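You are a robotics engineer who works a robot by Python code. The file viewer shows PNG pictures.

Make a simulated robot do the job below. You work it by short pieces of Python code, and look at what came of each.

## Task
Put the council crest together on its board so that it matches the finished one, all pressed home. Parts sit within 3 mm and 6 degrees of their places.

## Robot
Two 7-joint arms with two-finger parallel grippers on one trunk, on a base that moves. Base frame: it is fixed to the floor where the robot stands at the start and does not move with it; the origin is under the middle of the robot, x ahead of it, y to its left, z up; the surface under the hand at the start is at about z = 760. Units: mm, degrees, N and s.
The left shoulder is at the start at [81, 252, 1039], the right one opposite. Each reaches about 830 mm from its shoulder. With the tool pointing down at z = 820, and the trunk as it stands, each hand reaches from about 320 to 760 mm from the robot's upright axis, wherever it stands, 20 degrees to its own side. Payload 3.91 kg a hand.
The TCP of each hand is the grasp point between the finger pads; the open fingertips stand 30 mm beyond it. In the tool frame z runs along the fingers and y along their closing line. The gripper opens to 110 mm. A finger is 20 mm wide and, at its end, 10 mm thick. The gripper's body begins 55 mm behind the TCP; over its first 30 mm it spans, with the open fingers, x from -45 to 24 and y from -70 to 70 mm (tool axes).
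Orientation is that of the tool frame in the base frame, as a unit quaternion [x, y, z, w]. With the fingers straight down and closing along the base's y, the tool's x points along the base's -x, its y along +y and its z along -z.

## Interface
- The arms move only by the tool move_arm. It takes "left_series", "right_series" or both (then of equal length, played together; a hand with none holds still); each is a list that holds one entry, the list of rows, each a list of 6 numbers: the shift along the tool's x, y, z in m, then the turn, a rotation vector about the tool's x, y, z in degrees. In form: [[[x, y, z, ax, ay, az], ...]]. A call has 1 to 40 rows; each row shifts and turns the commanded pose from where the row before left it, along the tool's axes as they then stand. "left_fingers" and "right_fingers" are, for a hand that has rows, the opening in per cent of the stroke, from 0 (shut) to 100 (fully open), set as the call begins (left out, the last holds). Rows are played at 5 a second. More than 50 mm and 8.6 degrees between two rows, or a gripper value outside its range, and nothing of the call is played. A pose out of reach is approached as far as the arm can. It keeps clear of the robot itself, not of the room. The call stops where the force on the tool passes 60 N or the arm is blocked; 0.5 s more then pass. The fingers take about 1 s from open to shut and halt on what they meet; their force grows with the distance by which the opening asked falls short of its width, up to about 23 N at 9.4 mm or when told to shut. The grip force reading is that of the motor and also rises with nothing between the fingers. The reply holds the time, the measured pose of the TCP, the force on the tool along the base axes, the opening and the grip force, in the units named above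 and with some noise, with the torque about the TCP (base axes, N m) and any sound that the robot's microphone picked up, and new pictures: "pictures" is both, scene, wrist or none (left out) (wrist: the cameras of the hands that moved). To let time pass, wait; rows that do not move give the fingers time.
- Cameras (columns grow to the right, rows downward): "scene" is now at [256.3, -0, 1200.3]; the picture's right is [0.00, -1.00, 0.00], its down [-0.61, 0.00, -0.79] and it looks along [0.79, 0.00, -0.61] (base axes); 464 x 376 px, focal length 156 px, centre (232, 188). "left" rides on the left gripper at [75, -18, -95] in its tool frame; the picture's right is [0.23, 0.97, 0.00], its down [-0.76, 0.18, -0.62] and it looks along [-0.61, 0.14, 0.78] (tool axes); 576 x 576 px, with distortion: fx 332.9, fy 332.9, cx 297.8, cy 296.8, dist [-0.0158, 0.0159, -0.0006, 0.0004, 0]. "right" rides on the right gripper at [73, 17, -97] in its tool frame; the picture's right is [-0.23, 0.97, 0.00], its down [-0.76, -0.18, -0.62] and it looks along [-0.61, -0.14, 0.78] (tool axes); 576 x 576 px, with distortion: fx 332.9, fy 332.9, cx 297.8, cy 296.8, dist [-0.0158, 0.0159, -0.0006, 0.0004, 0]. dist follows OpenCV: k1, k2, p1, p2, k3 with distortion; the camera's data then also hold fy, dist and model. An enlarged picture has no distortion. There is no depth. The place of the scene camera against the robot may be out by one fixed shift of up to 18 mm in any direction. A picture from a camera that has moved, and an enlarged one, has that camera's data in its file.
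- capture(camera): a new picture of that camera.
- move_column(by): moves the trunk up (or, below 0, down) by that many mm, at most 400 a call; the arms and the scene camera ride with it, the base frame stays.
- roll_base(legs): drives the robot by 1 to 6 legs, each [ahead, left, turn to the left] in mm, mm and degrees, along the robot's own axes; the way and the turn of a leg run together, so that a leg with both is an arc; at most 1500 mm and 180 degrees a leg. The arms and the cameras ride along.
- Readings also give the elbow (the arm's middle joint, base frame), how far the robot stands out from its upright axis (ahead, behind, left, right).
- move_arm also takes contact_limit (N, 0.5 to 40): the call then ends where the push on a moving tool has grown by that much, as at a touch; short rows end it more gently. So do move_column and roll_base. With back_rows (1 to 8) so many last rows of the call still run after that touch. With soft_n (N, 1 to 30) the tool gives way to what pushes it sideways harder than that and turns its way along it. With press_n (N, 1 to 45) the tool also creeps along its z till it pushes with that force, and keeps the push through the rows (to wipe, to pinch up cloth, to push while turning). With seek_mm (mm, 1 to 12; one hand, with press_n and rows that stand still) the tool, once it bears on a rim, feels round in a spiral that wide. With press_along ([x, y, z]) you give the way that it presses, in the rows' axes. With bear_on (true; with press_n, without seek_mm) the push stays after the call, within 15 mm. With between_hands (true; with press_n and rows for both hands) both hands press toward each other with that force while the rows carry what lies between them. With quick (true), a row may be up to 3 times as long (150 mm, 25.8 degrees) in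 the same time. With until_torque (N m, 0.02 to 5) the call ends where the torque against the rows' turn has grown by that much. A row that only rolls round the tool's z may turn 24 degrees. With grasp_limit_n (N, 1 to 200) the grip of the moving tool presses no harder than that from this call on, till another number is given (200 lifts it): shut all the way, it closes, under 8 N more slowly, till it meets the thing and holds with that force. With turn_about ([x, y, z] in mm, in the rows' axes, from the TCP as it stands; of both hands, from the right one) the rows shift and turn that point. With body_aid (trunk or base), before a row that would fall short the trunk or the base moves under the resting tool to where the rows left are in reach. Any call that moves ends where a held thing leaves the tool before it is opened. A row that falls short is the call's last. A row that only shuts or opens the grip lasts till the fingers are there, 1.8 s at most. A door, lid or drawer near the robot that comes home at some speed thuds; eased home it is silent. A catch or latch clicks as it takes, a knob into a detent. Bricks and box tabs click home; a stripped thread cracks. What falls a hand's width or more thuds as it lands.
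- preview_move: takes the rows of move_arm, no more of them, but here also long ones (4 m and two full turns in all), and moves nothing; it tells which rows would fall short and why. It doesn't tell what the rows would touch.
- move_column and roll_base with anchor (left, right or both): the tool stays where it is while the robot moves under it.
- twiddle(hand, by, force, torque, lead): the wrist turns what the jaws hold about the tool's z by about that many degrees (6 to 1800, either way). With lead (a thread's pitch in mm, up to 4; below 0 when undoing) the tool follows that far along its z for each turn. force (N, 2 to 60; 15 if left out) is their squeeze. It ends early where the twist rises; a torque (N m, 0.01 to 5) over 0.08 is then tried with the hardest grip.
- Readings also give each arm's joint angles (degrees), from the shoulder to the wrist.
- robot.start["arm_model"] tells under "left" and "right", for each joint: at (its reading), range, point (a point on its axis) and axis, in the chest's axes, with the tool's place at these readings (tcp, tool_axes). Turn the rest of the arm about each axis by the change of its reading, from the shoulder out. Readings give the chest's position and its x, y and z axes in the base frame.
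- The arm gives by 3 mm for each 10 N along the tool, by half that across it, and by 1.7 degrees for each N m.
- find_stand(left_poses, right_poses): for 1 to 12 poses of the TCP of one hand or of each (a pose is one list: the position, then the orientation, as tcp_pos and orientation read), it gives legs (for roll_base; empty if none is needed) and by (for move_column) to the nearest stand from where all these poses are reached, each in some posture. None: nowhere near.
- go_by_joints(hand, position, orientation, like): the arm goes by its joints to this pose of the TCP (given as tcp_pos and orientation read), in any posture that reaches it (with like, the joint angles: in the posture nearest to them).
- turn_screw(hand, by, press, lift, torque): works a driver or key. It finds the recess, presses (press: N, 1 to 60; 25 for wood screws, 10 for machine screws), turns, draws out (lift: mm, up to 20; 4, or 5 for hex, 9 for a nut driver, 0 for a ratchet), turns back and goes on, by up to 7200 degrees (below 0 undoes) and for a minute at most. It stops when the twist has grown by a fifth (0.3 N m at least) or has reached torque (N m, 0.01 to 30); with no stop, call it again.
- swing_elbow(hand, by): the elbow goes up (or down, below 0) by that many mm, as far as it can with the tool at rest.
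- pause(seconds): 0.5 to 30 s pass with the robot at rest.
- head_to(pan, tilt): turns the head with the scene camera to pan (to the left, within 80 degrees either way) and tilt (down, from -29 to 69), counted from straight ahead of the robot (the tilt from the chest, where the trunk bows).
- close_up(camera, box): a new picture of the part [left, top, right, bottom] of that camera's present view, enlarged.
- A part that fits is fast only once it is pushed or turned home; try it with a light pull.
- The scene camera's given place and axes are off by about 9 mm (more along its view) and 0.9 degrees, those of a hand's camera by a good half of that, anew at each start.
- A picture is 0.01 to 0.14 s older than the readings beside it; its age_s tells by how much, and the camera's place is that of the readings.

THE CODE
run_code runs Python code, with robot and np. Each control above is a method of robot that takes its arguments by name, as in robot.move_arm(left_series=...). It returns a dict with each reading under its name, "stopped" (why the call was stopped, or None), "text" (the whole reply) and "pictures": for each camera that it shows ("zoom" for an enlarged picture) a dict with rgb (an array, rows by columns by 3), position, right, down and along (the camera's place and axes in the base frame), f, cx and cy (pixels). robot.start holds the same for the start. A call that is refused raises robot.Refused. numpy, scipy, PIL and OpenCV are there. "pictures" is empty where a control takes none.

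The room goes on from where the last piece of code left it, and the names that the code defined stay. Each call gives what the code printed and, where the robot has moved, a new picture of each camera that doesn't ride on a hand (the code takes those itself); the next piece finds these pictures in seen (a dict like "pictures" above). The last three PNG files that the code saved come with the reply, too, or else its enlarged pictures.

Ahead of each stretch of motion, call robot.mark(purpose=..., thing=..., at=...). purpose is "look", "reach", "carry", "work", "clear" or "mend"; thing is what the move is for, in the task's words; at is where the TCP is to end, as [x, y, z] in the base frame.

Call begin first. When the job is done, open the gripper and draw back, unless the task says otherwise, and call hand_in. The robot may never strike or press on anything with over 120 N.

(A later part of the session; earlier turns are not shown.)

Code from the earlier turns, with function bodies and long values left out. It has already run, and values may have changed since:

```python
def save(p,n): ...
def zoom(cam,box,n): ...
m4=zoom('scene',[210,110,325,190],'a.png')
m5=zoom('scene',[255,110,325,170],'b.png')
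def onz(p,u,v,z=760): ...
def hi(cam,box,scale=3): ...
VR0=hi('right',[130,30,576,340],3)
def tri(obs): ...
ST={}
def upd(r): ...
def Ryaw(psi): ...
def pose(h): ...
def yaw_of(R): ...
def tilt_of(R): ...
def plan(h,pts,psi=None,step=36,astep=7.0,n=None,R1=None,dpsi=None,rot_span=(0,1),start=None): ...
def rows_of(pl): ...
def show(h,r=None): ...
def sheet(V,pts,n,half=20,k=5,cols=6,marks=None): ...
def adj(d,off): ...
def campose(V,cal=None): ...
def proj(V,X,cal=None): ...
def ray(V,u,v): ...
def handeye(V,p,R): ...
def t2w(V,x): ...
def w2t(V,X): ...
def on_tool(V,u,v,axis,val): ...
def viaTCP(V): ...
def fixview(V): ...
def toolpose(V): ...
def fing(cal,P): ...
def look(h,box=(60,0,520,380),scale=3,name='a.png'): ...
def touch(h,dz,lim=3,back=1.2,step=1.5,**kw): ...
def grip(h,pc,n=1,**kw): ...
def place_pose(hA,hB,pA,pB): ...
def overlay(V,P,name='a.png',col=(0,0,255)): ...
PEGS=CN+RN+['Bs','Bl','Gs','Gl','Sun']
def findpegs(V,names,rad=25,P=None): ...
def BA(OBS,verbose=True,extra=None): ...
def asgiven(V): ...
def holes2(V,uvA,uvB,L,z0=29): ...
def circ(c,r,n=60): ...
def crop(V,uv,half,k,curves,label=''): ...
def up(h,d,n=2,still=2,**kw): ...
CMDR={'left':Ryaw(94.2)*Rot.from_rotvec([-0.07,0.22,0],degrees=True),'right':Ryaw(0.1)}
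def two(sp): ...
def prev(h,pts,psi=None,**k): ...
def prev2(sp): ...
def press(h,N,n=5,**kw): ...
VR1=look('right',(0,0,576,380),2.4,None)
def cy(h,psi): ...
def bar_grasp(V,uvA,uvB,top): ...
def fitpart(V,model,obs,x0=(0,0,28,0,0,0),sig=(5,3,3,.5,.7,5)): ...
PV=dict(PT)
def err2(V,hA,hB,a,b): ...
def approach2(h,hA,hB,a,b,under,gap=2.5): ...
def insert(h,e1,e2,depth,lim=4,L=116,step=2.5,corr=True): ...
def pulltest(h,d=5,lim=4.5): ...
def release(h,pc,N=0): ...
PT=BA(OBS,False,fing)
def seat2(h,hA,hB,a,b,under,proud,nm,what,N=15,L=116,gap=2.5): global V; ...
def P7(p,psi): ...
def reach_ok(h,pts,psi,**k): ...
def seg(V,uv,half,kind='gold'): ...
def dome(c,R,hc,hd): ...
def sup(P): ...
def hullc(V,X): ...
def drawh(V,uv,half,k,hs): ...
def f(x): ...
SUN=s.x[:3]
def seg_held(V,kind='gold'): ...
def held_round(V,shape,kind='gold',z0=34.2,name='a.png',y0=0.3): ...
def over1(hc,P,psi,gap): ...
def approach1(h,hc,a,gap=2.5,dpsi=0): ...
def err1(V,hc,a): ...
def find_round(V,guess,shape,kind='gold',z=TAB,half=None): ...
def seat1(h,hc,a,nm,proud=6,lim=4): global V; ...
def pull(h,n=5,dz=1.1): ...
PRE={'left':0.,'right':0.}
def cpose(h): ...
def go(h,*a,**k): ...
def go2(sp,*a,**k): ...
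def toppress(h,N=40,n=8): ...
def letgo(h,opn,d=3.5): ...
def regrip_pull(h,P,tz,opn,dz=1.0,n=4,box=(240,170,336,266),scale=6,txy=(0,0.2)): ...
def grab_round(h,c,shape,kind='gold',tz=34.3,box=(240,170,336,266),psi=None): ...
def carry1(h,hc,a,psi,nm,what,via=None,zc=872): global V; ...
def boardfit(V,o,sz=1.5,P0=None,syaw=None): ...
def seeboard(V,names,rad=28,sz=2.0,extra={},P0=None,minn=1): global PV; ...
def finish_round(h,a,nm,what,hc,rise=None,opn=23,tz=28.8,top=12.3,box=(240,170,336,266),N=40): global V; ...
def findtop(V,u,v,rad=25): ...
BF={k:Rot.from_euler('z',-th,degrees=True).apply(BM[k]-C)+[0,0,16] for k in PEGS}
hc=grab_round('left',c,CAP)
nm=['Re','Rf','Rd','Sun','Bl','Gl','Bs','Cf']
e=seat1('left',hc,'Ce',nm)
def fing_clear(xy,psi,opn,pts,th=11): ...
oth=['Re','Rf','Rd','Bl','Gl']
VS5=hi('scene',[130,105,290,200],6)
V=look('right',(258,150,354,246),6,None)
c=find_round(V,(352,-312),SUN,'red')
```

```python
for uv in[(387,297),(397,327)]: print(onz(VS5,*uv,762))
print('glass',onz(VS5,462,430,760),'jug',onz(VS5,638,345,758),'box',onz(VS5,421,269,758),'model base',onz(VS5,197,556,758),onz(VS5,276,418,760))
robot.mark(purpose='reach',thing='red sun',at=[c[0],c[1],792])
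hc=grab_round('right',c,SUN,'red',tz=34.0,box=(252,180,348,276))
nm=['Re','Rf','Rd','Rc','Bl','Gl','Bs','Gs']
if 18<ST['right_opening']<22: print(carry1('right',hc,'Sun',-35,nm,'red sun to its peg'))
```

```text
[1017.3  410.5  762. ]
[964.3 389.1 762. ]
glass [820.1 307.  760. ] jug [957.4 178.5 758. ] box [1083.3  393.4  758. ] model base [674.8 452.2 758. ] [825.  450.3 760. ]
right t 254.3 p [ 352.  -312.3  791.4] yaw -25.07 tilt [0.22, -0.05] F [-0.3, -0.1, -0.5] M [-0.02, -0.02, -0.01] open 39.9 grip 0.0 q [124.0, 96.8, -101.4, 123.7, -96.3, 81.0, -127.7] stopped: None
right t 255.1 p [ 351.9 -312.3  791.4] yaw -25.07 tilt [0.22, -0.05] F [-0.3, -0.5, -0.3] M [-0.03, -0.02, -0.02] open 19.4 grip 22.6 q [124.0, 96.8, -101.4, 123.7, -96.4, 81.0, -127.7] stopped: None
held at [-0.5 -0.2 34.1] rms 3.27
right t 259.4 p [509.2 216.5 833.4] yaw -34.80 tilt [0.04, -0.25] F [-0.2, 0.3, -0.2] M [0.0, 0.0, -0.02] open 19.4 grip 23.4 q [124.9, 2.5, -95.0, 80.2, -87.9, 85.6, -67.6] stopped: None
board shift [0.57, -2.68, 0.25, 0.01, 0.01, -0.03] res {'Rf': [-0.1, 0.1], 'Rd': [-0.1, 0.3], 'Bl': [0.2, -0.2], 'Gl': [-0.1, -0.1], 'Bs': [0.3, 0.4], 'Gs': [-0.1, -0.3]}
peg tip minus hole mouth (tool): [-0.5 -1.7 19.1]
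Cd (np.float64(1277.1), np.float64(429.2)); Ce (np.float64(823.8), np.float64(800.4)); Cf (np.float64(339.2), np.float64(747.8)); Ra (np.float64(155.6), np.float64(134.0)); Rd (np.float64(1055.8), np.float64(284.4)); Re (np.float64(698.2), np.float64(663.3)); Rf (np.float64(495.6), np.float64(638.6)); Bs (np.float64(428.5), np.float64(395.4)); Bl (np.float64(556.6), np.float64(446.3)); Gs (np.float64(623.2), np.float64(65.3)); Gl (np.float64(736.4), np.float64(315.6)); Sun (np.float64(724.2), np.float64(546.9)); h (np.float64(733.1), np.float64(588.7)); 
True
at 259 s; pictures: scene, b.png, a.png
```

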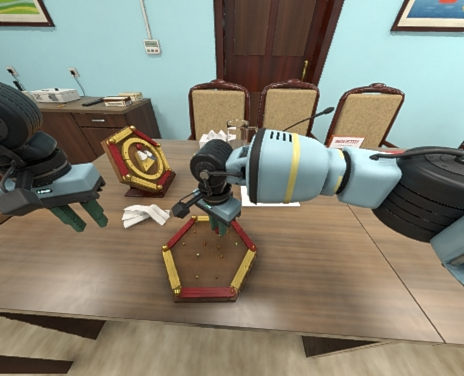

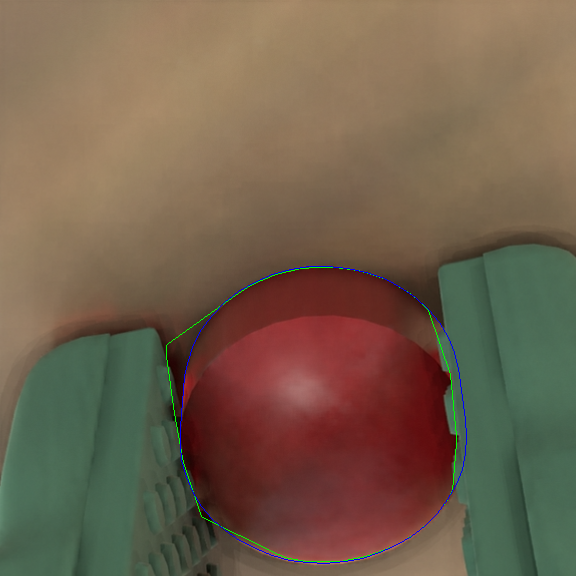

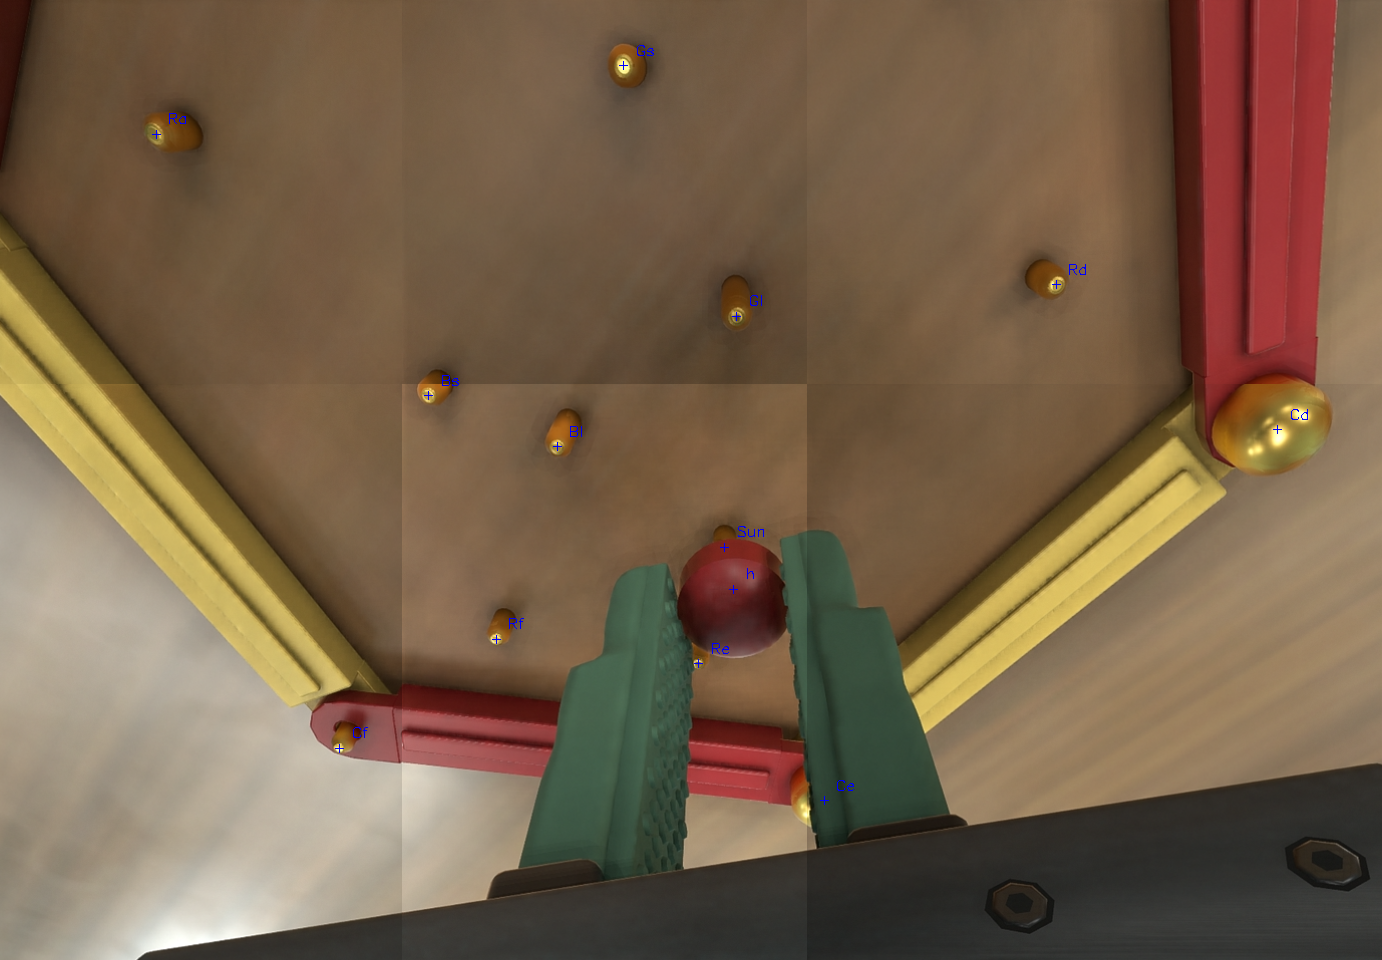

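```python
nm=['Rf','Rd','Rc','Bl','Gl','Bs','Gs','Ra']
e=seat1('right',hc,'Sun',nm,proud=5.4)
if e is not None and e[2]<-3.8: held=finish_round('right','Sun',nm,'sun',hc,opn=27,tz=29.4,top=11,box=(252,180,348,276))
```

```text
right t 260.5 p [509.9 215.3 820.1] yaw -34.80 tilt [0.04, -0.25] F [0.1, -0.5, 0.7] M [0.02, 0.04, 0.0] open 19.4 grip 22.9 q [123.6, 2.6, -95.8, 80.3, -89.0, 84.4, -67.6] stopped: None
board shift [0.68, 0.13, 1.54, -0.01, 0.04, 0.03] res {'Rf': [-0.3, 0.0], 'Rd': [0.3, 0.4], 'Bl': [0.1, -0.6], 'Gl': [-0.2, -0.3], 'Bs': [-0.0, 0.6], 'Gs': [-0.2, -0.2], 'Ra': [0.3, 0.1]}
peg tip minus hole mouth (tool): [ 0.2 -0.6  4.3]
right t 262.6 p [508.9 214.7 810.1] yaw -34.80 tilt [0.04, -0.25] F [0.5, -0.1, 0.7] M [-0.02, 0.04, 0.04] open 19.3 grip 23.3 q [122.7, 2.6, -96.4, 80.3, -89.7, 83.7, -67.5] stopped: stopped in row 8 (right hand): the force on the tool changed by as much as was asked; the commanded pose now lies on the row's line, as far along as the tool got
   sank 10.0
board shift [-0.28, -0.21, -0.45, 0.04, 0.01, -0.11] res {'Rf': [-0.3, 0.1], 'Rd': [-0.1, 0.1], 'Bl': [-0.1, -0.3], 'Gl': [0.1, -0.5], 'Bs': [-0.2, 0.7], 'Gs': [0.2, -0.0], 'Ra': [0.1, 0.1]}
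peg tip minus hole mouth (tool): [-0.2  0.  -5.2]
right t 263.2 p [508.8 214.8 810. ] yaw -34.80 tilt [0.15, -0.29] F [-0.9, -0.3, -0.2] M [-0.02, 0.01, 0.03] open 29.4 grip 0.0 q [122.7, 2.6, -96.4, 80.3, -89.7, 83.7, -67.5] stopped: None
right t 264.7 p [508.5 213.5 823.4] yaw -34.80 tilt [0.04, -0.25] F [-0.7, 0.2, -0.5] M [0.0, 0.02, 0.0] open 0.0 grip 16.9 q [123.8, 2.9, -95.5, 80.8, -88.8, 84.8, -67.5] stopped: None
right t 266.7 p [508.1 214.4 820. ] yaw -34.91 tilt [-0.47, -0.33] F [-3.5, -3.9, 39.6] M [-0.06, 0.11, -0.01] open 0.0 grip 16.7 q [123.3, 3.0, -95.6, 80.7, -89.6, 84.2, -67.5] stopped: None
board shift [-0.44, 0.69, -0.28, -0.01, 0.06, -0.08] res {'Rf': [-0.3, 0.2], 'Rd': [0.3, 0.6], 'Bl': [-0.1, -0.6], 'Gl': [-0.2, -0.3], 'Bs': [0.1, 0.5], 'Gs': [-0.3, -0.5], 'Ra': [0.4, 0.2]}
peg tip in tool [-0.4  0.4 39.1]
right t 268.0 p [508.  213.5 821. ] yaw -34.91 tilt [0.07, -0.14] F [0.3, 0.3, 0.2] M [-0.03, 0.01, -0.02] open 0.0 grip 16.4 q [123.6, 3.0, -95.3, 80.9, -89.1, 85.0, -67.4] stopped: None
right t 268.8 p [507.9 213.7 821.3] yaw -34.91 tilt [0.07, -0.14] F [0.6, -0.3, -0.2] M [0.01, 0.0, -0.01] open 30.9 grip 0.2 q [123.7, 3.0, -95.3, 80.9, -89.0, 85.0, -67.4] stopped: None
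right t 269.6 p [510.5 213.8 809.9] yaw -34.91 tilt [0.07, -0.14] F [0.6, -0.3, -0.1] M [0.0, -0.03, -0.01] open 30.9 grip 0.1 q [122.5, 2.7, -96.1, 80.1, -90.0, 84.0, -67.8] stopped: None
right t 270.2 p [510.4 213.9 809.9] yaw -34.91 tilt [0.07, -0.14] F [-0.4, 0.7, 0.3] M [-0.02, 0.0, 0.03] open 19.5 grip 22.8 q [122.5, 2.7, -96.1, 80.1, -90.0, 84.0, -67.8] stopped: None
right t 271.7 p [510.1 214.4 814.1] yaw -34.91 tilt [0.18, -0.18] F [-1.3, 0.4, -6.4] M [-0.02, 0.01, 0.05] open 19.5 grip 23.1 q [122.8, 2.7, -95.9, 80.3, -89.8, 84.4, -67.7] stopped: None
   pull mean F [-0.36, 0.09, -5.57]
HELD
at 272 s; pictures: scene, a.png, b.png
```

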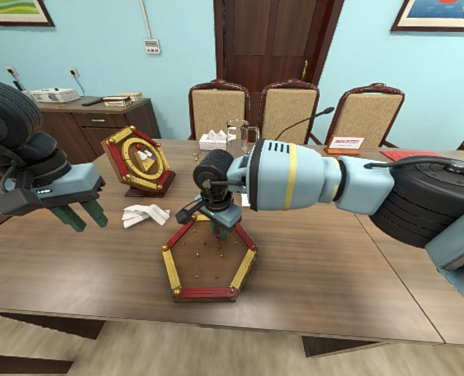

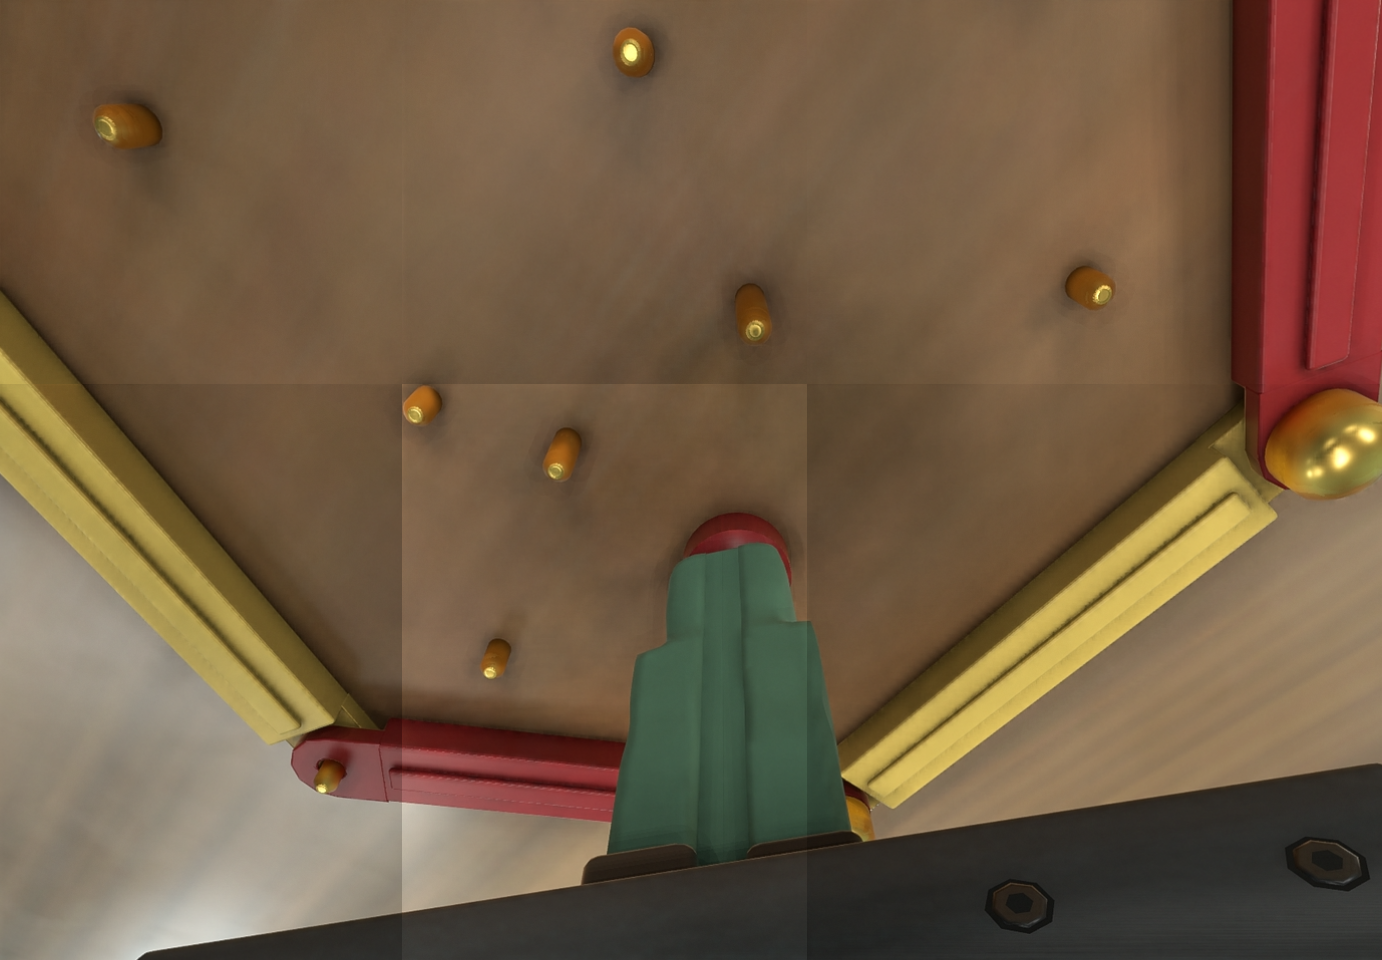

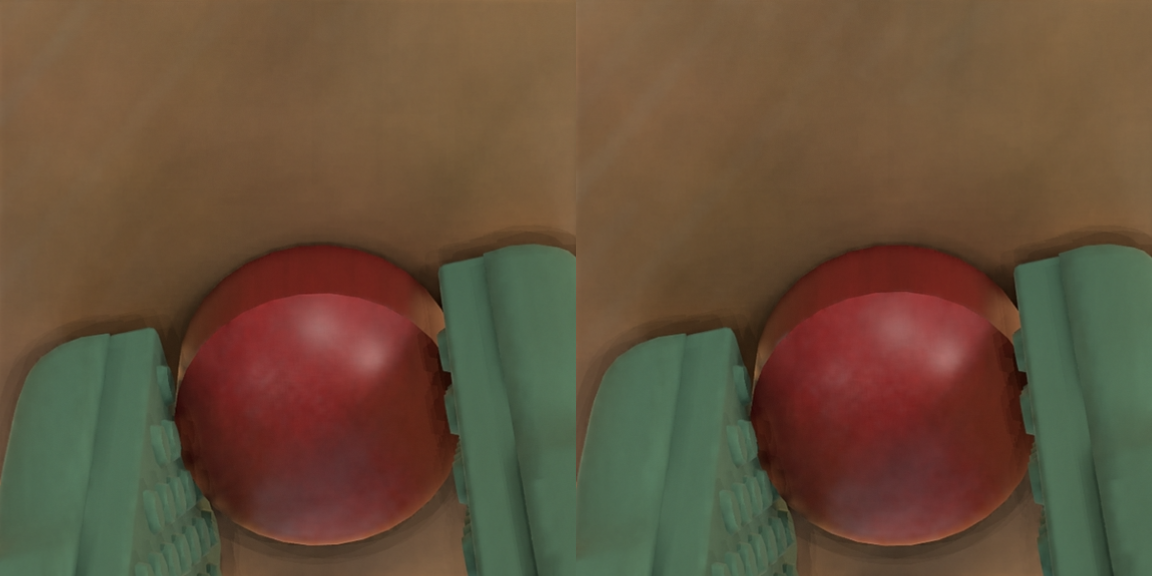

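```python
PT.update({k:PV[k] for k in PEGS})
robot.mark(purpose='clear',thing='sun',at=[470,-60,930])
letgo('right',30,3.6)
for n,uv in dict(Aa=(60,195),Ab=(122,169),Aend=(43,193),Ba=(174,209),Bb=(249,241),Ca=(299,196),Cb=(377,225),snow1=(203,186),snow2=(248,104)).items(): print(n,onz(m4,*uv,769))
for n,uv in dict(g1=(191,147),g2=(231,151),gA=(167,152),gB=(251,159),gC=(214,125)).items(): print(n,onz(m5,*uv,772))
for n,uv in dict(b1=(305,237),b2=(332,233),bA=(282,238),bB=(353,257),bC=(338,225)).items(): print(n,onz(m5,*uv,766))
print('tissue',onz(m4,64,133,758),onz(m4,0,163,758),'mic',onz(m4,63,111,758),onz(m4,147,127,758),onz(m4,205,66,758))
print(onz(VR1,118,700,769))
```

```text
right t 273.8 p [511.2 214.1 809.9] yaw -34.91 tilt [0.11, -0.03] F [0.1, -0.5, 0.1] M [0.0, 0.01, -0.02] open 33.3 grip 0.1 q [122.5, 2.7, -96.0, 80.1, -90.0, 84.0, -67.9] stopped: None
Aa [ 660.9 -555.6  769. ]
Ab [ 644.2 -653.1  769. ]
Aend [ 678.9 -545.4  769. ]
Ba [ 542.4 -621.3  769. ]
Bb [ 444.9 -623.7  769. ]
Ca [ 447.  -745.1  769. ]
Cb [ 352. -748.  769.]
snow1 [ 545.4 -687.1  769. ]
snow2 [ 624.  -930.1  769. ]
g1 [ 541.2 -920.7  772. ]
g2 [ 510.3 -938.   772. ]
gA [ 552.7 -896.6  772. ]
gB [ 489.7 -935.3  772. ]
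gC [ 546.8 -978.3  772. ]
b1 [ 400.8 -847.   766. ]
b2 [ 386.8 -868.1  766. ]
bA [ 414.1 -832.8  766. ]
bB [ 359.8 -842.7  766. ]
bC [ 388.1 -884.2  766. ]
tissue [ 778.9 -693.3  758. ] [ 783.9 -574.4  758. ] mic [ 827.3 -744.7  758. ] [ 703.5 -787.1  758. ] [  766.7 -1036.7   758. ]
[ 658.6 -555.1  769. ]
at 274 s; pictures: scene
```

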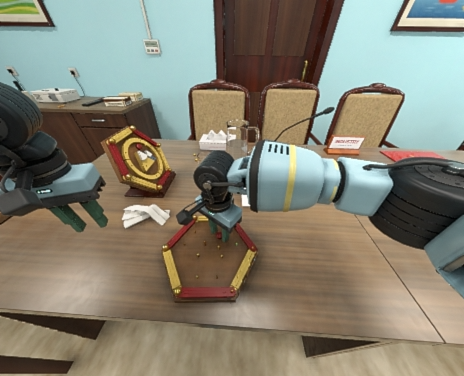

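```python
print('desk panel foot',onz(VR0,405,120,0))
robot.mark(purpose='reach',thing='ring arcs',at=[438,-755,792])
r=go('right',[(509,207,855),(480,40,915),(460,-130,935)],10,fingers=30)
def roll(legs,**k):
    r=upd(robot.roll_base(legs=legs,**k))
    for h in('left','right'): CMDR[h]=pose(h)[1]; PRE[h]=0.; show(h,r if h=='left' else None)
    print(ST['robot x, y, heading'],ST['chest position']); return r
r=roll([[0,-765,0]])
```

```text
desk panel foot [ 330.9 -221.7    0. ]
right t 276.9 p [ 457.1 -128.7  937.5] yaw 9.98 tilt [0.36, -0.2] F [-0.6, 0.9, 0.4] M [0.02, 0.02, 0.01] open 33.3 grip 0.0 q [131.1, 60.4, -84.0, 116.5, -81.0, 99.9, -133.0] stopped: None
left t 284.1 p [ 438.1 -294.6  928.9] yaw 21.43 tilt [0.27, -0.18] F [0.5, 0.0, 0.1] M [-0.03, 0.03, 0.0] open 29.7 grip 0.1 q [120.7, 64.7, -72.5, 120.5, -83.3, 103.3, -103.4] stopped: None
right t 284.1 p [ 470.1 -891.6  937.5] yaw 11.14 tilt [0.46, 0.04] F [-0.1, -0.1, 0.2] M [-0.01, 0.01, 0.02] open 33.3 grip 0.2 q [131.2, 60.3, -84.0, 116.4, -81.0, 99.9, -132.8] stopped: None
[7.8, -613.5, 1.2] [69.5, -610.4, 1054.1]
at 284 s; pictures: scene
```

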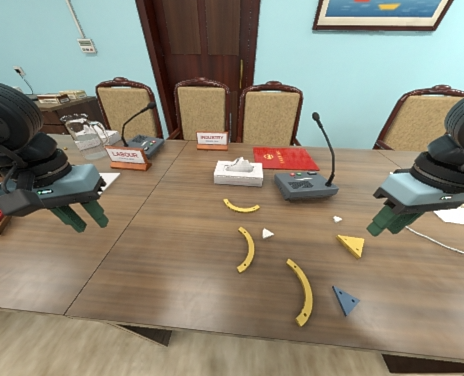

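```python
VS6=hi('scene',[205,185,385,335],6); save(VS6,'a.png')
VR3=look('right',(0,0,576,400),2.4,'b.png')
```

```text
at 284 s; pictures: a.png, b.png
```

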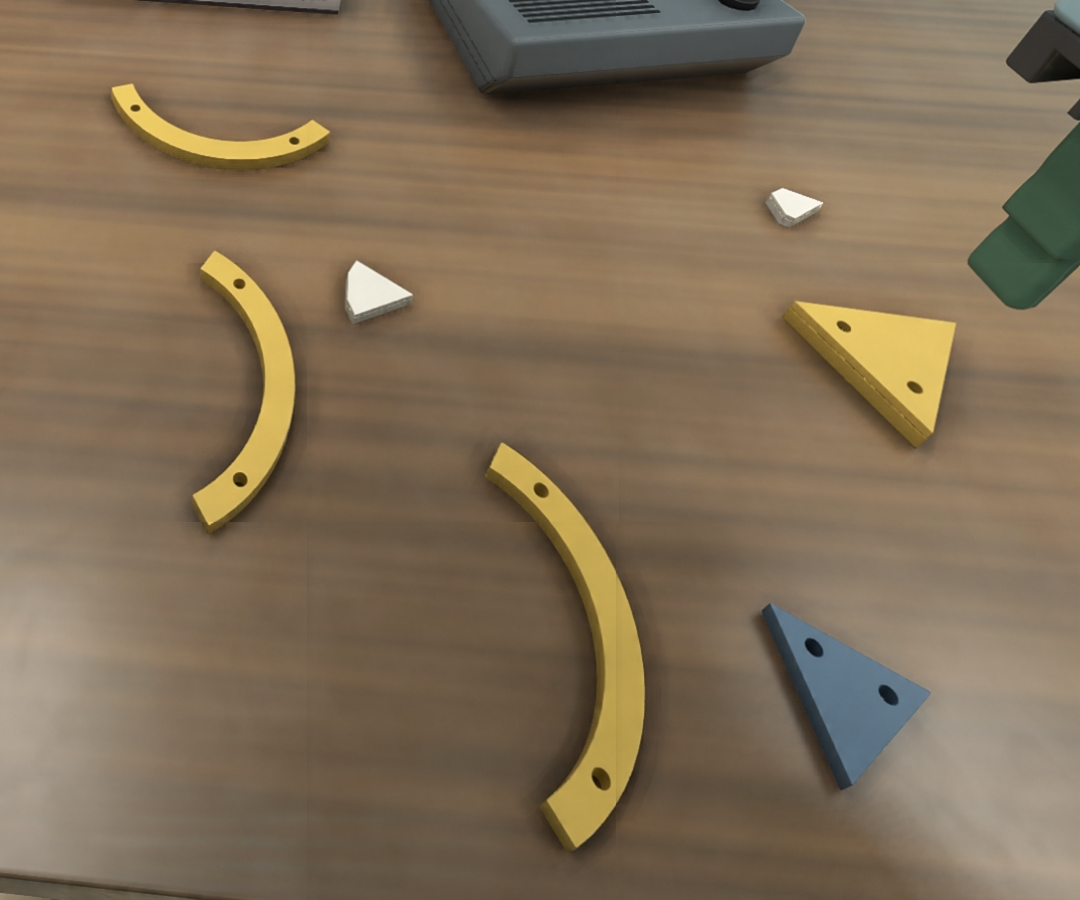

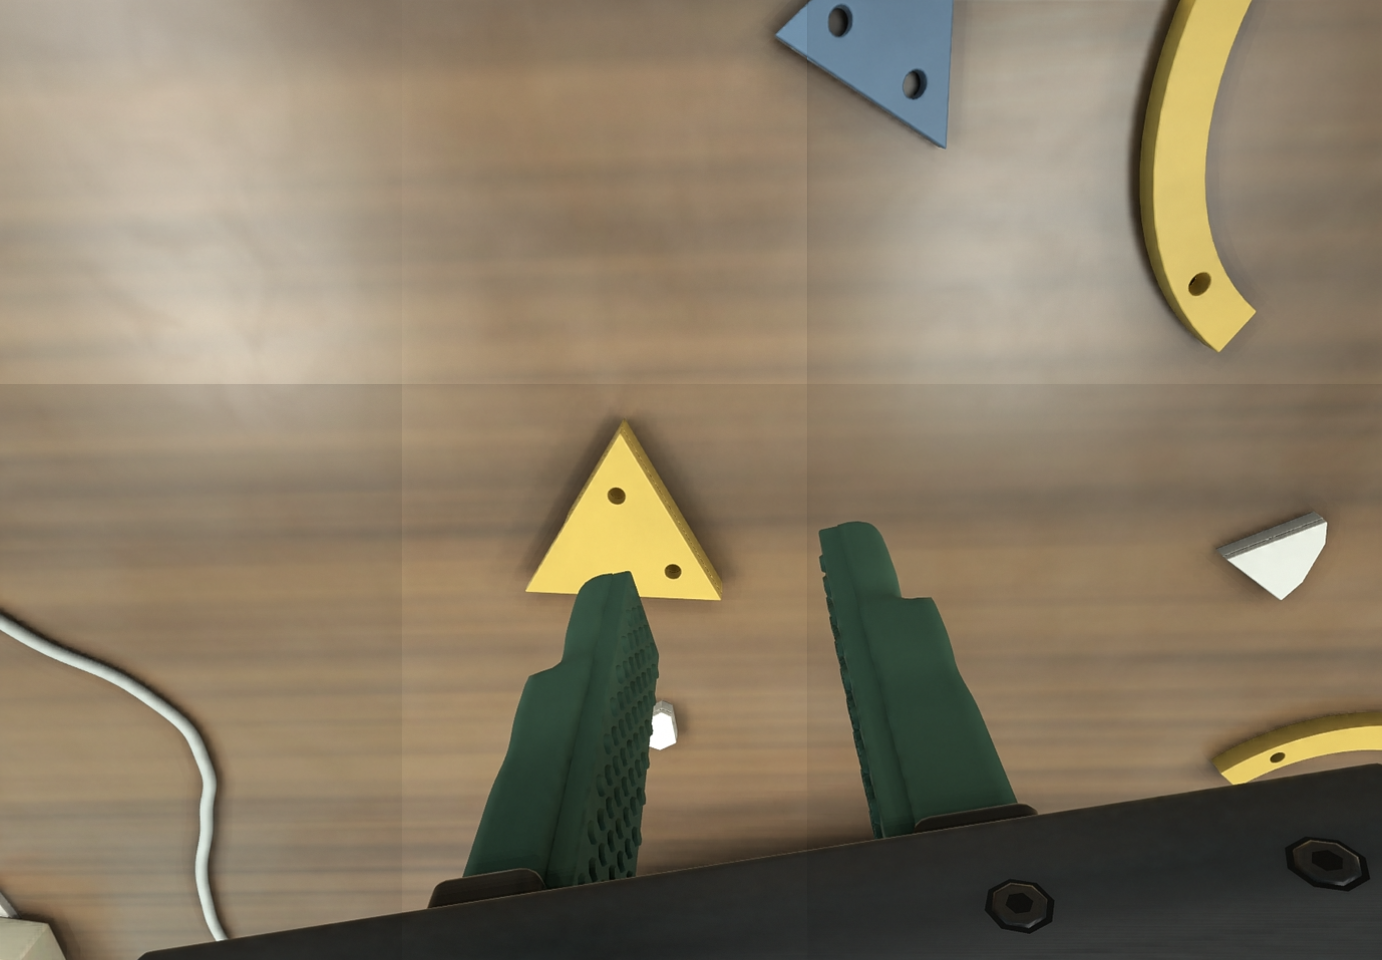

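```python
pairs=dict(Ca=((541,489),(1199,284)),Ab=((294,141),(1277,757)),gs=((844,327),(673,571)),gl=((915,387),(617,495)),g_ll=((796,302),(720,600)),g_ap=((933,432),(624,433)),g_lr=((956,323),(527,591)),
 bs=((814,648),(915,84)),bl=((888,695),(840,21)),b_lr=((770,604),(946,148)),b_ap=((929,693),(776,36)),s1ap=((412,295),(1225,557)),s1a=((357,261),(1281,600)),s1b=((353,315),(1327,521)))
T={}
for k,(a,b) in pairs.items(): T[k],e=tri([(VS6,a),(VR3,b)]); print(k,T[k],e)
print('gs-gl',np.linalg.norm((T['gs']-T['gl'])[:2]),np.linalg.norm((BF['Gs']-BF['Gl'])[:2]),'bs-bl',np.linalg.norm((T['bs']-T['bl'])[:2]),np.linalg.norm((BF['Bs']-BF['Bl'])[:2]))
ARC={n:[onz(VS6,*uv,768) for uv in v] for n,v in dict(A=[(135,108),(294,141)],B=[(239,284),(240,479)],C=[(541,489),(601,778)]).items()}
for n,v in ARC.items(): print(n,v,np.linalg.norm(v[0]-v[1]))
print(np.linalg.norm(BF['Rd']-BF['Re']))
print([onz(VR3,*uv,T['Ca'][2]) for uv in[(1256,312),(1219,351)]])
```

```text
Ca [ 448.5 -751.8  769.2] [0.3, 0.3]
Ab [ 641.9 -653.   766.8] [1.0, 1.0]
gs [ 534.5 -914.4  777.5] [0.6, 0.6]
gl [ 504.2 -931.2  779.1] [0.6, 0.6]
g_ll [ 547.6 -897.9  776.5] [0.6, 0.6]
g_ap [ 482.4 -926.3  780.7] [0.1, 0.1]
g_lr [ 539.5 -968.2  780.3] [0.7, 0.7]
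bs [ 397.3 -841.9  769.9] [0.5, 0.5]
bl [ 384.  -862.2  770.1] [0.6, 0.6]
b_lr [ 411.6 -831.7  769.3] [0.4, 0.4]
b_ap [ 386.1 -878.3  769.3] [0.7, 0.7]
s1ap [ 542.2 -709.9  765.7] [1.0, 1.0]
s1a [ 560.2 -683.3  767. ] [0.5, 0.5]
s1b [ 528.5 -678.8  765.8] [0.6, 0.6]
gs-gl 34.5494995285161 34.94723382044804 bs-bl 24.366098781931463 24.614795280558862
A [array([ 660.8, -556.5,  768. ]), array([ 642.2, -653. ,  768. ])] 98.25327668152244
B [array([ 540.8, -621.5,  768. ]), array([ 443., -623.,  768.])] 97.79722909393905
C [array([ 449.4, -752.3,  768. ]), array([ 350.8, -750. ,  768. ])] 98.58638562969834
97.81327310705176
[array([ 456.5, -732.3,  769.2]), array([ 467.3, -739.6,  769.2])]
at 284 s; pictures: none, as the robot has not moved
```

```python
RR=73.1; CH=97.8
def arc_geom(a,b,bulge,typ):
    """ring centre, grip point and yaw from the two holes; typ +1: the long side lies clockwise of the grip"""
    m=(a+b)/2; d=(a-b)[:2]/np.linalg.norm((a-b)[:2]); n=np.array([-d[1],d[0]])
    if n@np.array(bulge)<0: n=-n
    O=m[:2]-n*np.sqrt(RR**2-(CH/2)**2); mid=np.degrees(np.arctan2(n[1],n[0])); g=mid+30*typ
    return O+RR*np.array([np.cos(np.radians(g)),np.sin(np.radians(g))]),(g+90*typ+180)%360-180,m[2]
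gB,psi,_=arc_geom(*ARC['B'],(0,-1),1); print(gB,psi)
robot.mark(purpose='reach',thing='ring arc (middle one)',at=[gB[0],gB[1],792])
pts=[(500,-520,900),(gB[0]-2,gB[1]+8,862),(gB[0],gB[1],842)]
if reach_ok('left',pts+[(gB[0],gB[1],788)],psi):
    r=go('left',pts,psi,fingers=26,still=1)
    V=look('left',(0,0,576,400),2.4); overlay(V,{'a':ARC['B'][0],'b':ARC['B'][1]})
```

```text
[ 528.6 -630.6] 30.876521150353
left t 287.2 p [ 528.4 -630.7  842.1] yaw 30.49 tilt [-0.22, -0.06] F [0.3, 0.0, -0.5] M [0.0, -0.02, 0.01] open 29.1 grip 0.1 q [117.0, 6.2, -83.4, 81.7, -97.2, 95.1, -75.8] stopped: None
a (np.float64(718.9), np.float64(536.2)); b (np.float64(1095.4), np.float64(161.5));
at 287 s; pictures: scene, a.png
```

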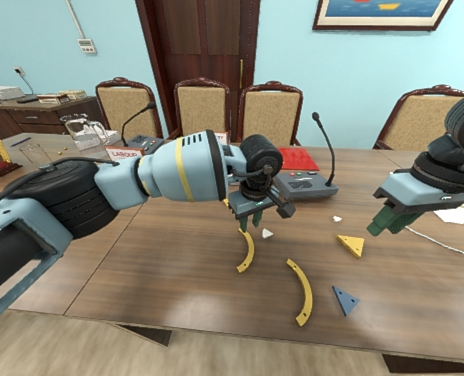

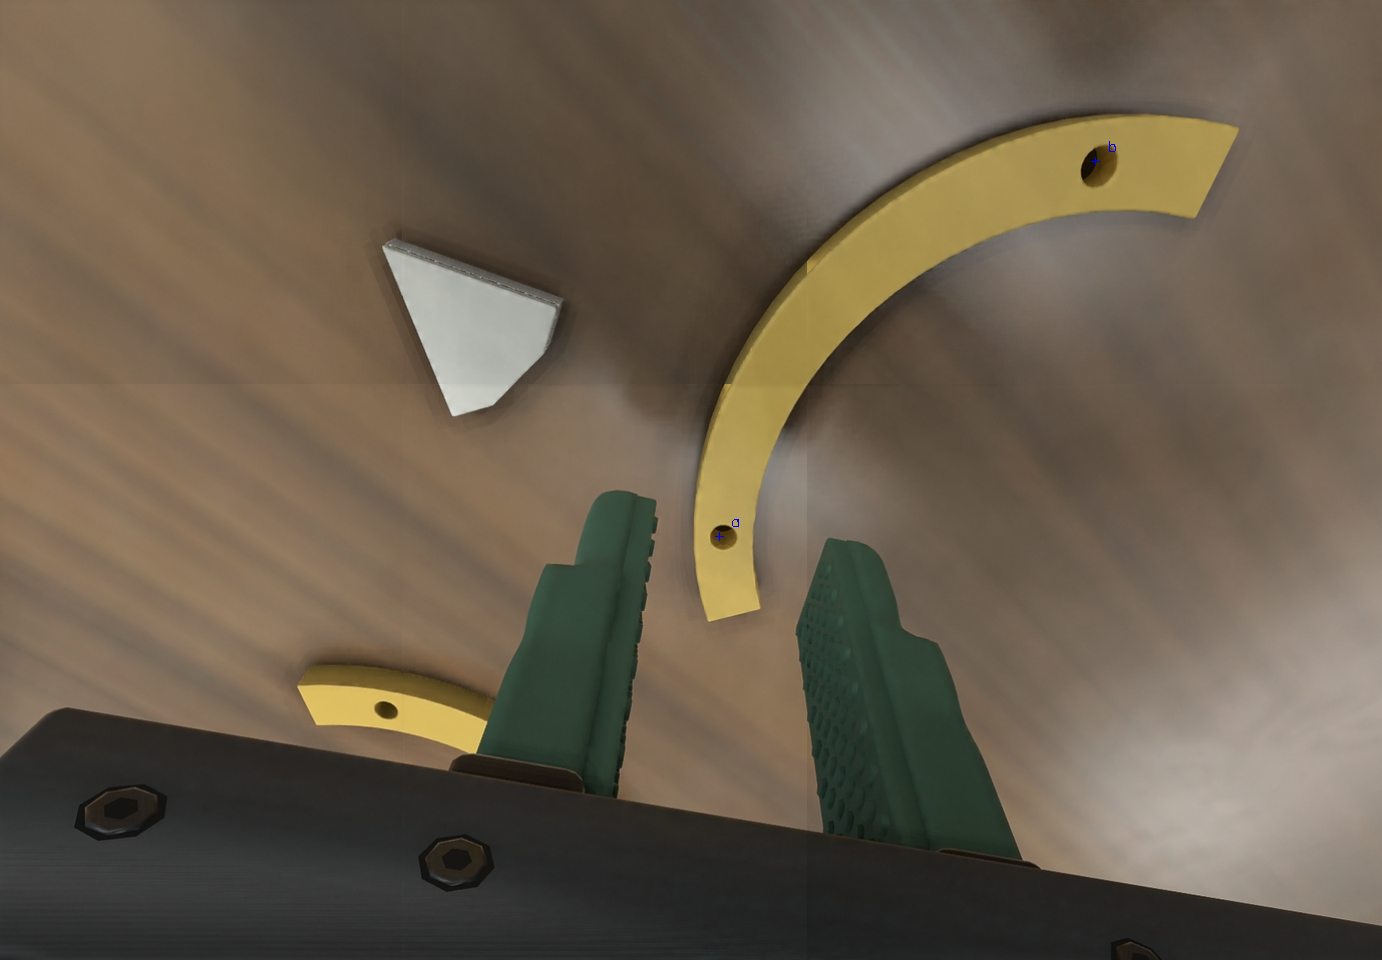

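```python
VSn1=V; VSn1z=look('left',(150,88,246,184),6,'b.png')
def arc_grab(h,V,uva,uvb,bulge,typ):
    A,B=holes2(V,uva,uvb,CH,70); A,B=t2w(V,A),t2w(V,B); g,psi,z=arc_geom(A,B,bulge,typ); print(A,B,g,psi)
    go(h,[(g[0],g[1],0.5*(z+768)+24.3)],cy(h,psi),step=22,still=1); grip(h,0)
    return look(h,(0,0,576,400),2.4)
V=arc_grab('left',V,(723.5,537),(1099,166),(0,-1),1)
```

```text
[ 540.5 -620.3  767.1] [ 442.7 -621.6  767.2] [ 528.3 -629.4] 30.81114225462835
left t 288.6 p [ 526.9 -629.9  791.3] yaw 30.74 tilt [-0.22, -0.06] F [-0.4, -0.4, -0.3] M [-0.02, 0.0, 0.03] open 29.1 grip 0.0 q [112.8, 6.3, -86.4, 80.9, -100.8, 90.9, -76.0] stopped: None
left t 289.1 p [ 526.9 -629.9  791.1] yaw 30.74 tilt [-0.22, -0.06] F [0.0, -0.1, -0.1] M [0.01, 0.01, 0.01] open 14.3 grip 22.8 q [112.8, 6.3, -86.4, 80.9, -100.8, 90.8, -76.0] stopped: None
at 289 s; pictures: scene, b.png, a.png
```

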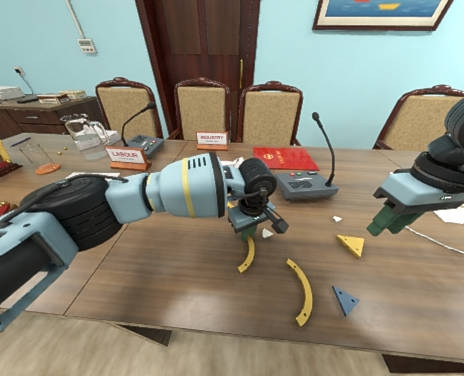

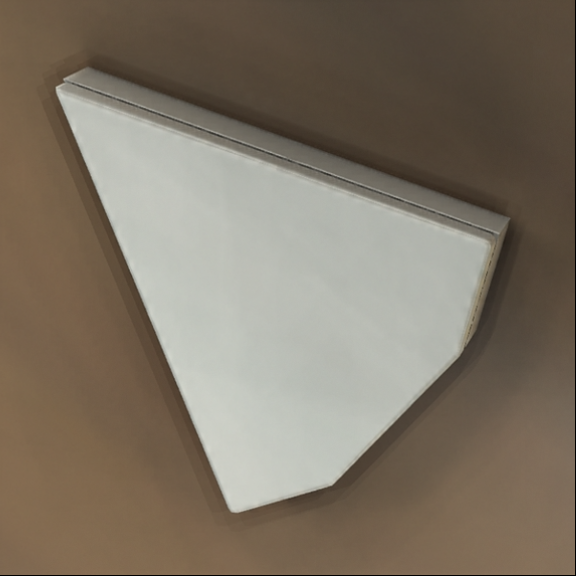

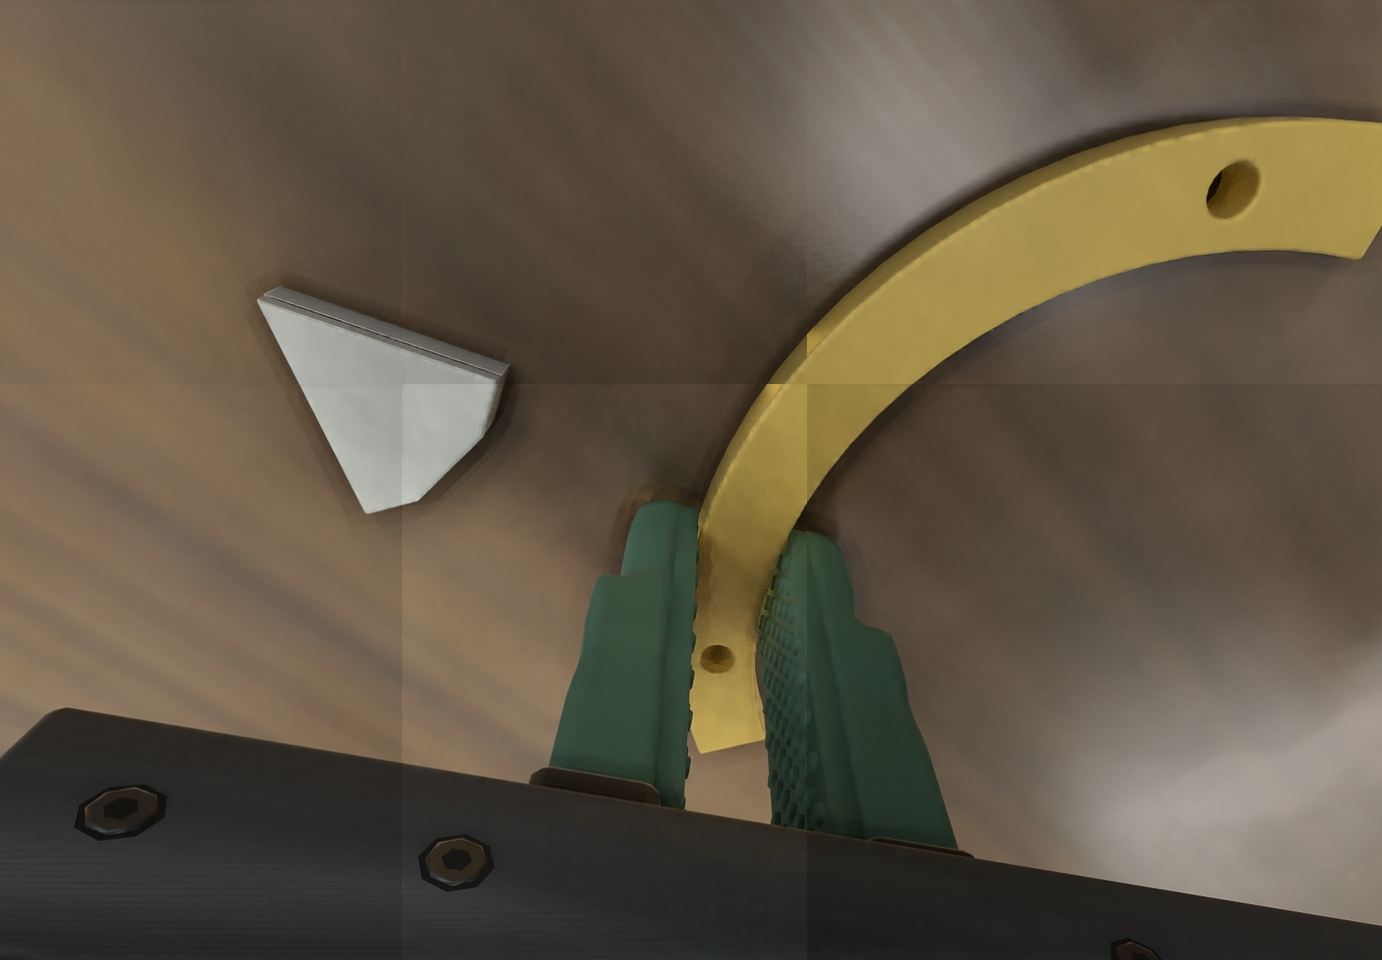

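```python
VSn1b=V
HL=holes2(V,(717.5,659),(1233,189),CH); print(HL)
gC,psi,_=arc_geom(*ARC['C'],(0,-1),1); print(gC,psi)
robot.mark(purpose='reach',thing='ring arc (near one), lifting the first aside',at=[gC[0],gC[1],792])
sp={'left':dict(pts=[(525,-622,840),(490,-480,885),(470,-340,900)],psi=70),
    'right':dict(pts=[(445,-795,885),(gC[0]+1,gC[1]-5,858),(gC[0],gC[1],842)],psi=psi,fingers=26)}
prev2(sp); prev('right',[(gC[0],gC[1],842),(gC[0],gC[1],788)],psi,rot_span=(0,0.6))
```

```text
(array([-15.6,   1.3,  24.3]), array([69.9, 48.7, 24.3]))
[ 436.4 -760.9] 28.66647748127042
every row is in reach
every row is in reach
at 289 s; pictures: scene
```

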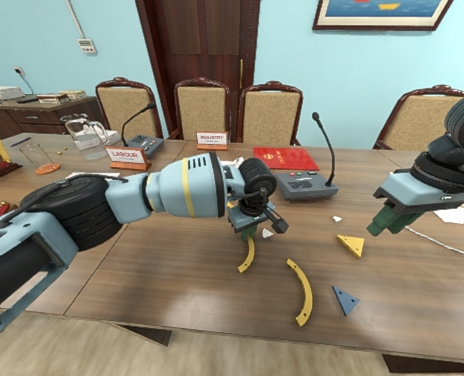

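```python
r=go2(sp,still=1)
V=look('right',(0,0,576,400),2.4); overlay(V,{'a':ARC['C'][0],'b':ARC['C'][1]})
```

```text
left t 291.9 p [ 472.1 -340.4  900.2] yaw 69.96 tilt [-0.12, -0.23] F [0.0, 0.5, 0.3] M [0.0, 0.02, -0.03] open 14.3 grip 22.3 q [117.3, 54.7, -74.2, 115.1, -88.5, 101.6, -51.1] stopped: None
right t 291.9 p [ 435.8 -760.6  843.4] yaw 28.71 tilt [0.11, 0.03] F [0.6, 0.1, 1.1] M [0.0, 0.01, -0.02] open 28.2 grip 0.0 q [121.0, 42.6, -89.2, 122.9, -92.0, 90.3, -127.3] stopped: None
a (np.float64(749.1), np.float64(557.6)); b (np.float64(932.7), np.float64(47.9));
at 292 s; pictures: scene, a.png
```

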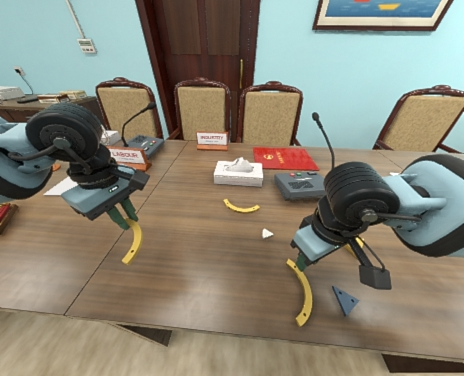

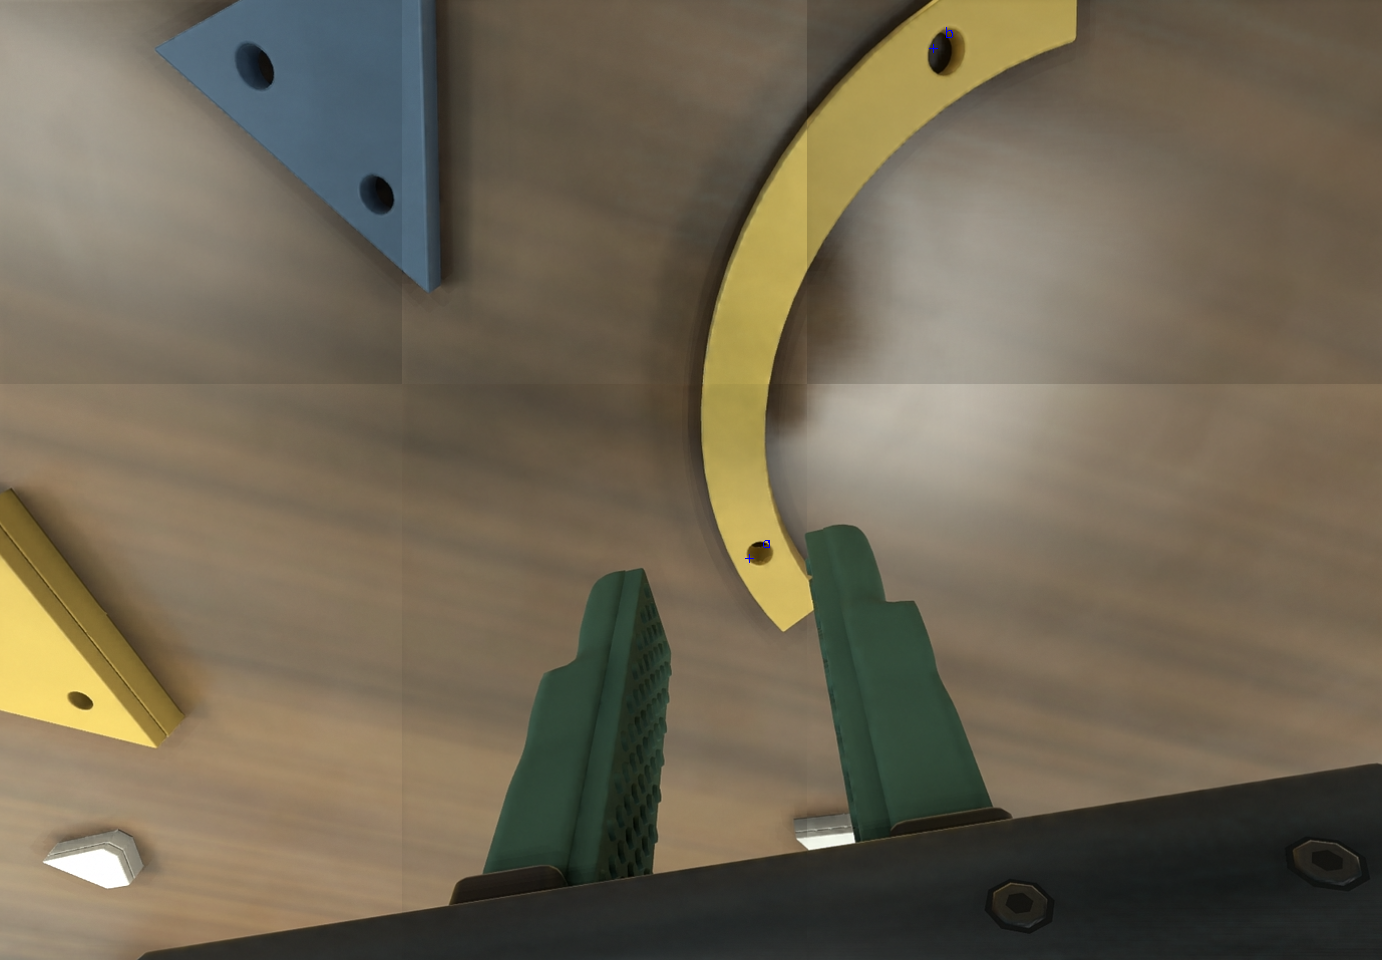

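```python
VR4=V
V=arc_grab('right',V,(760,553),(946,51),(0,-1),1)
```

```text
[ 448.2 -749.8  766.5] [ 350.4 -747.3  766.4] [ 435.6 -758.5] 28.53763706280401
right t 293.3 p [ 436.9 -758.6  791.8] yaw 28.71 tilt [0.11, 0.03] F [-0.8, 0.5, -0.3] M [0.02, 0.0, 0.0] open 28.2 grip 0.1 q [116.4, 41.7, -94.2, 121.3, -99.0, 85.3, -127.4] stopped: None
right t 293.9 p [ 437.  -758.8  791.9] yaw 28.71 tilt [-0.03, 0.11] F [-0.1, -0.7, 0.1] M [-0.02, 0.01, 0.01] open 14.6 grip 22.9 q [116.4, 41.8, -94.2, 121.3, -99.0, 85.3, -127.4] stopped: None
at 294 s; pictures: scene, a.png
```

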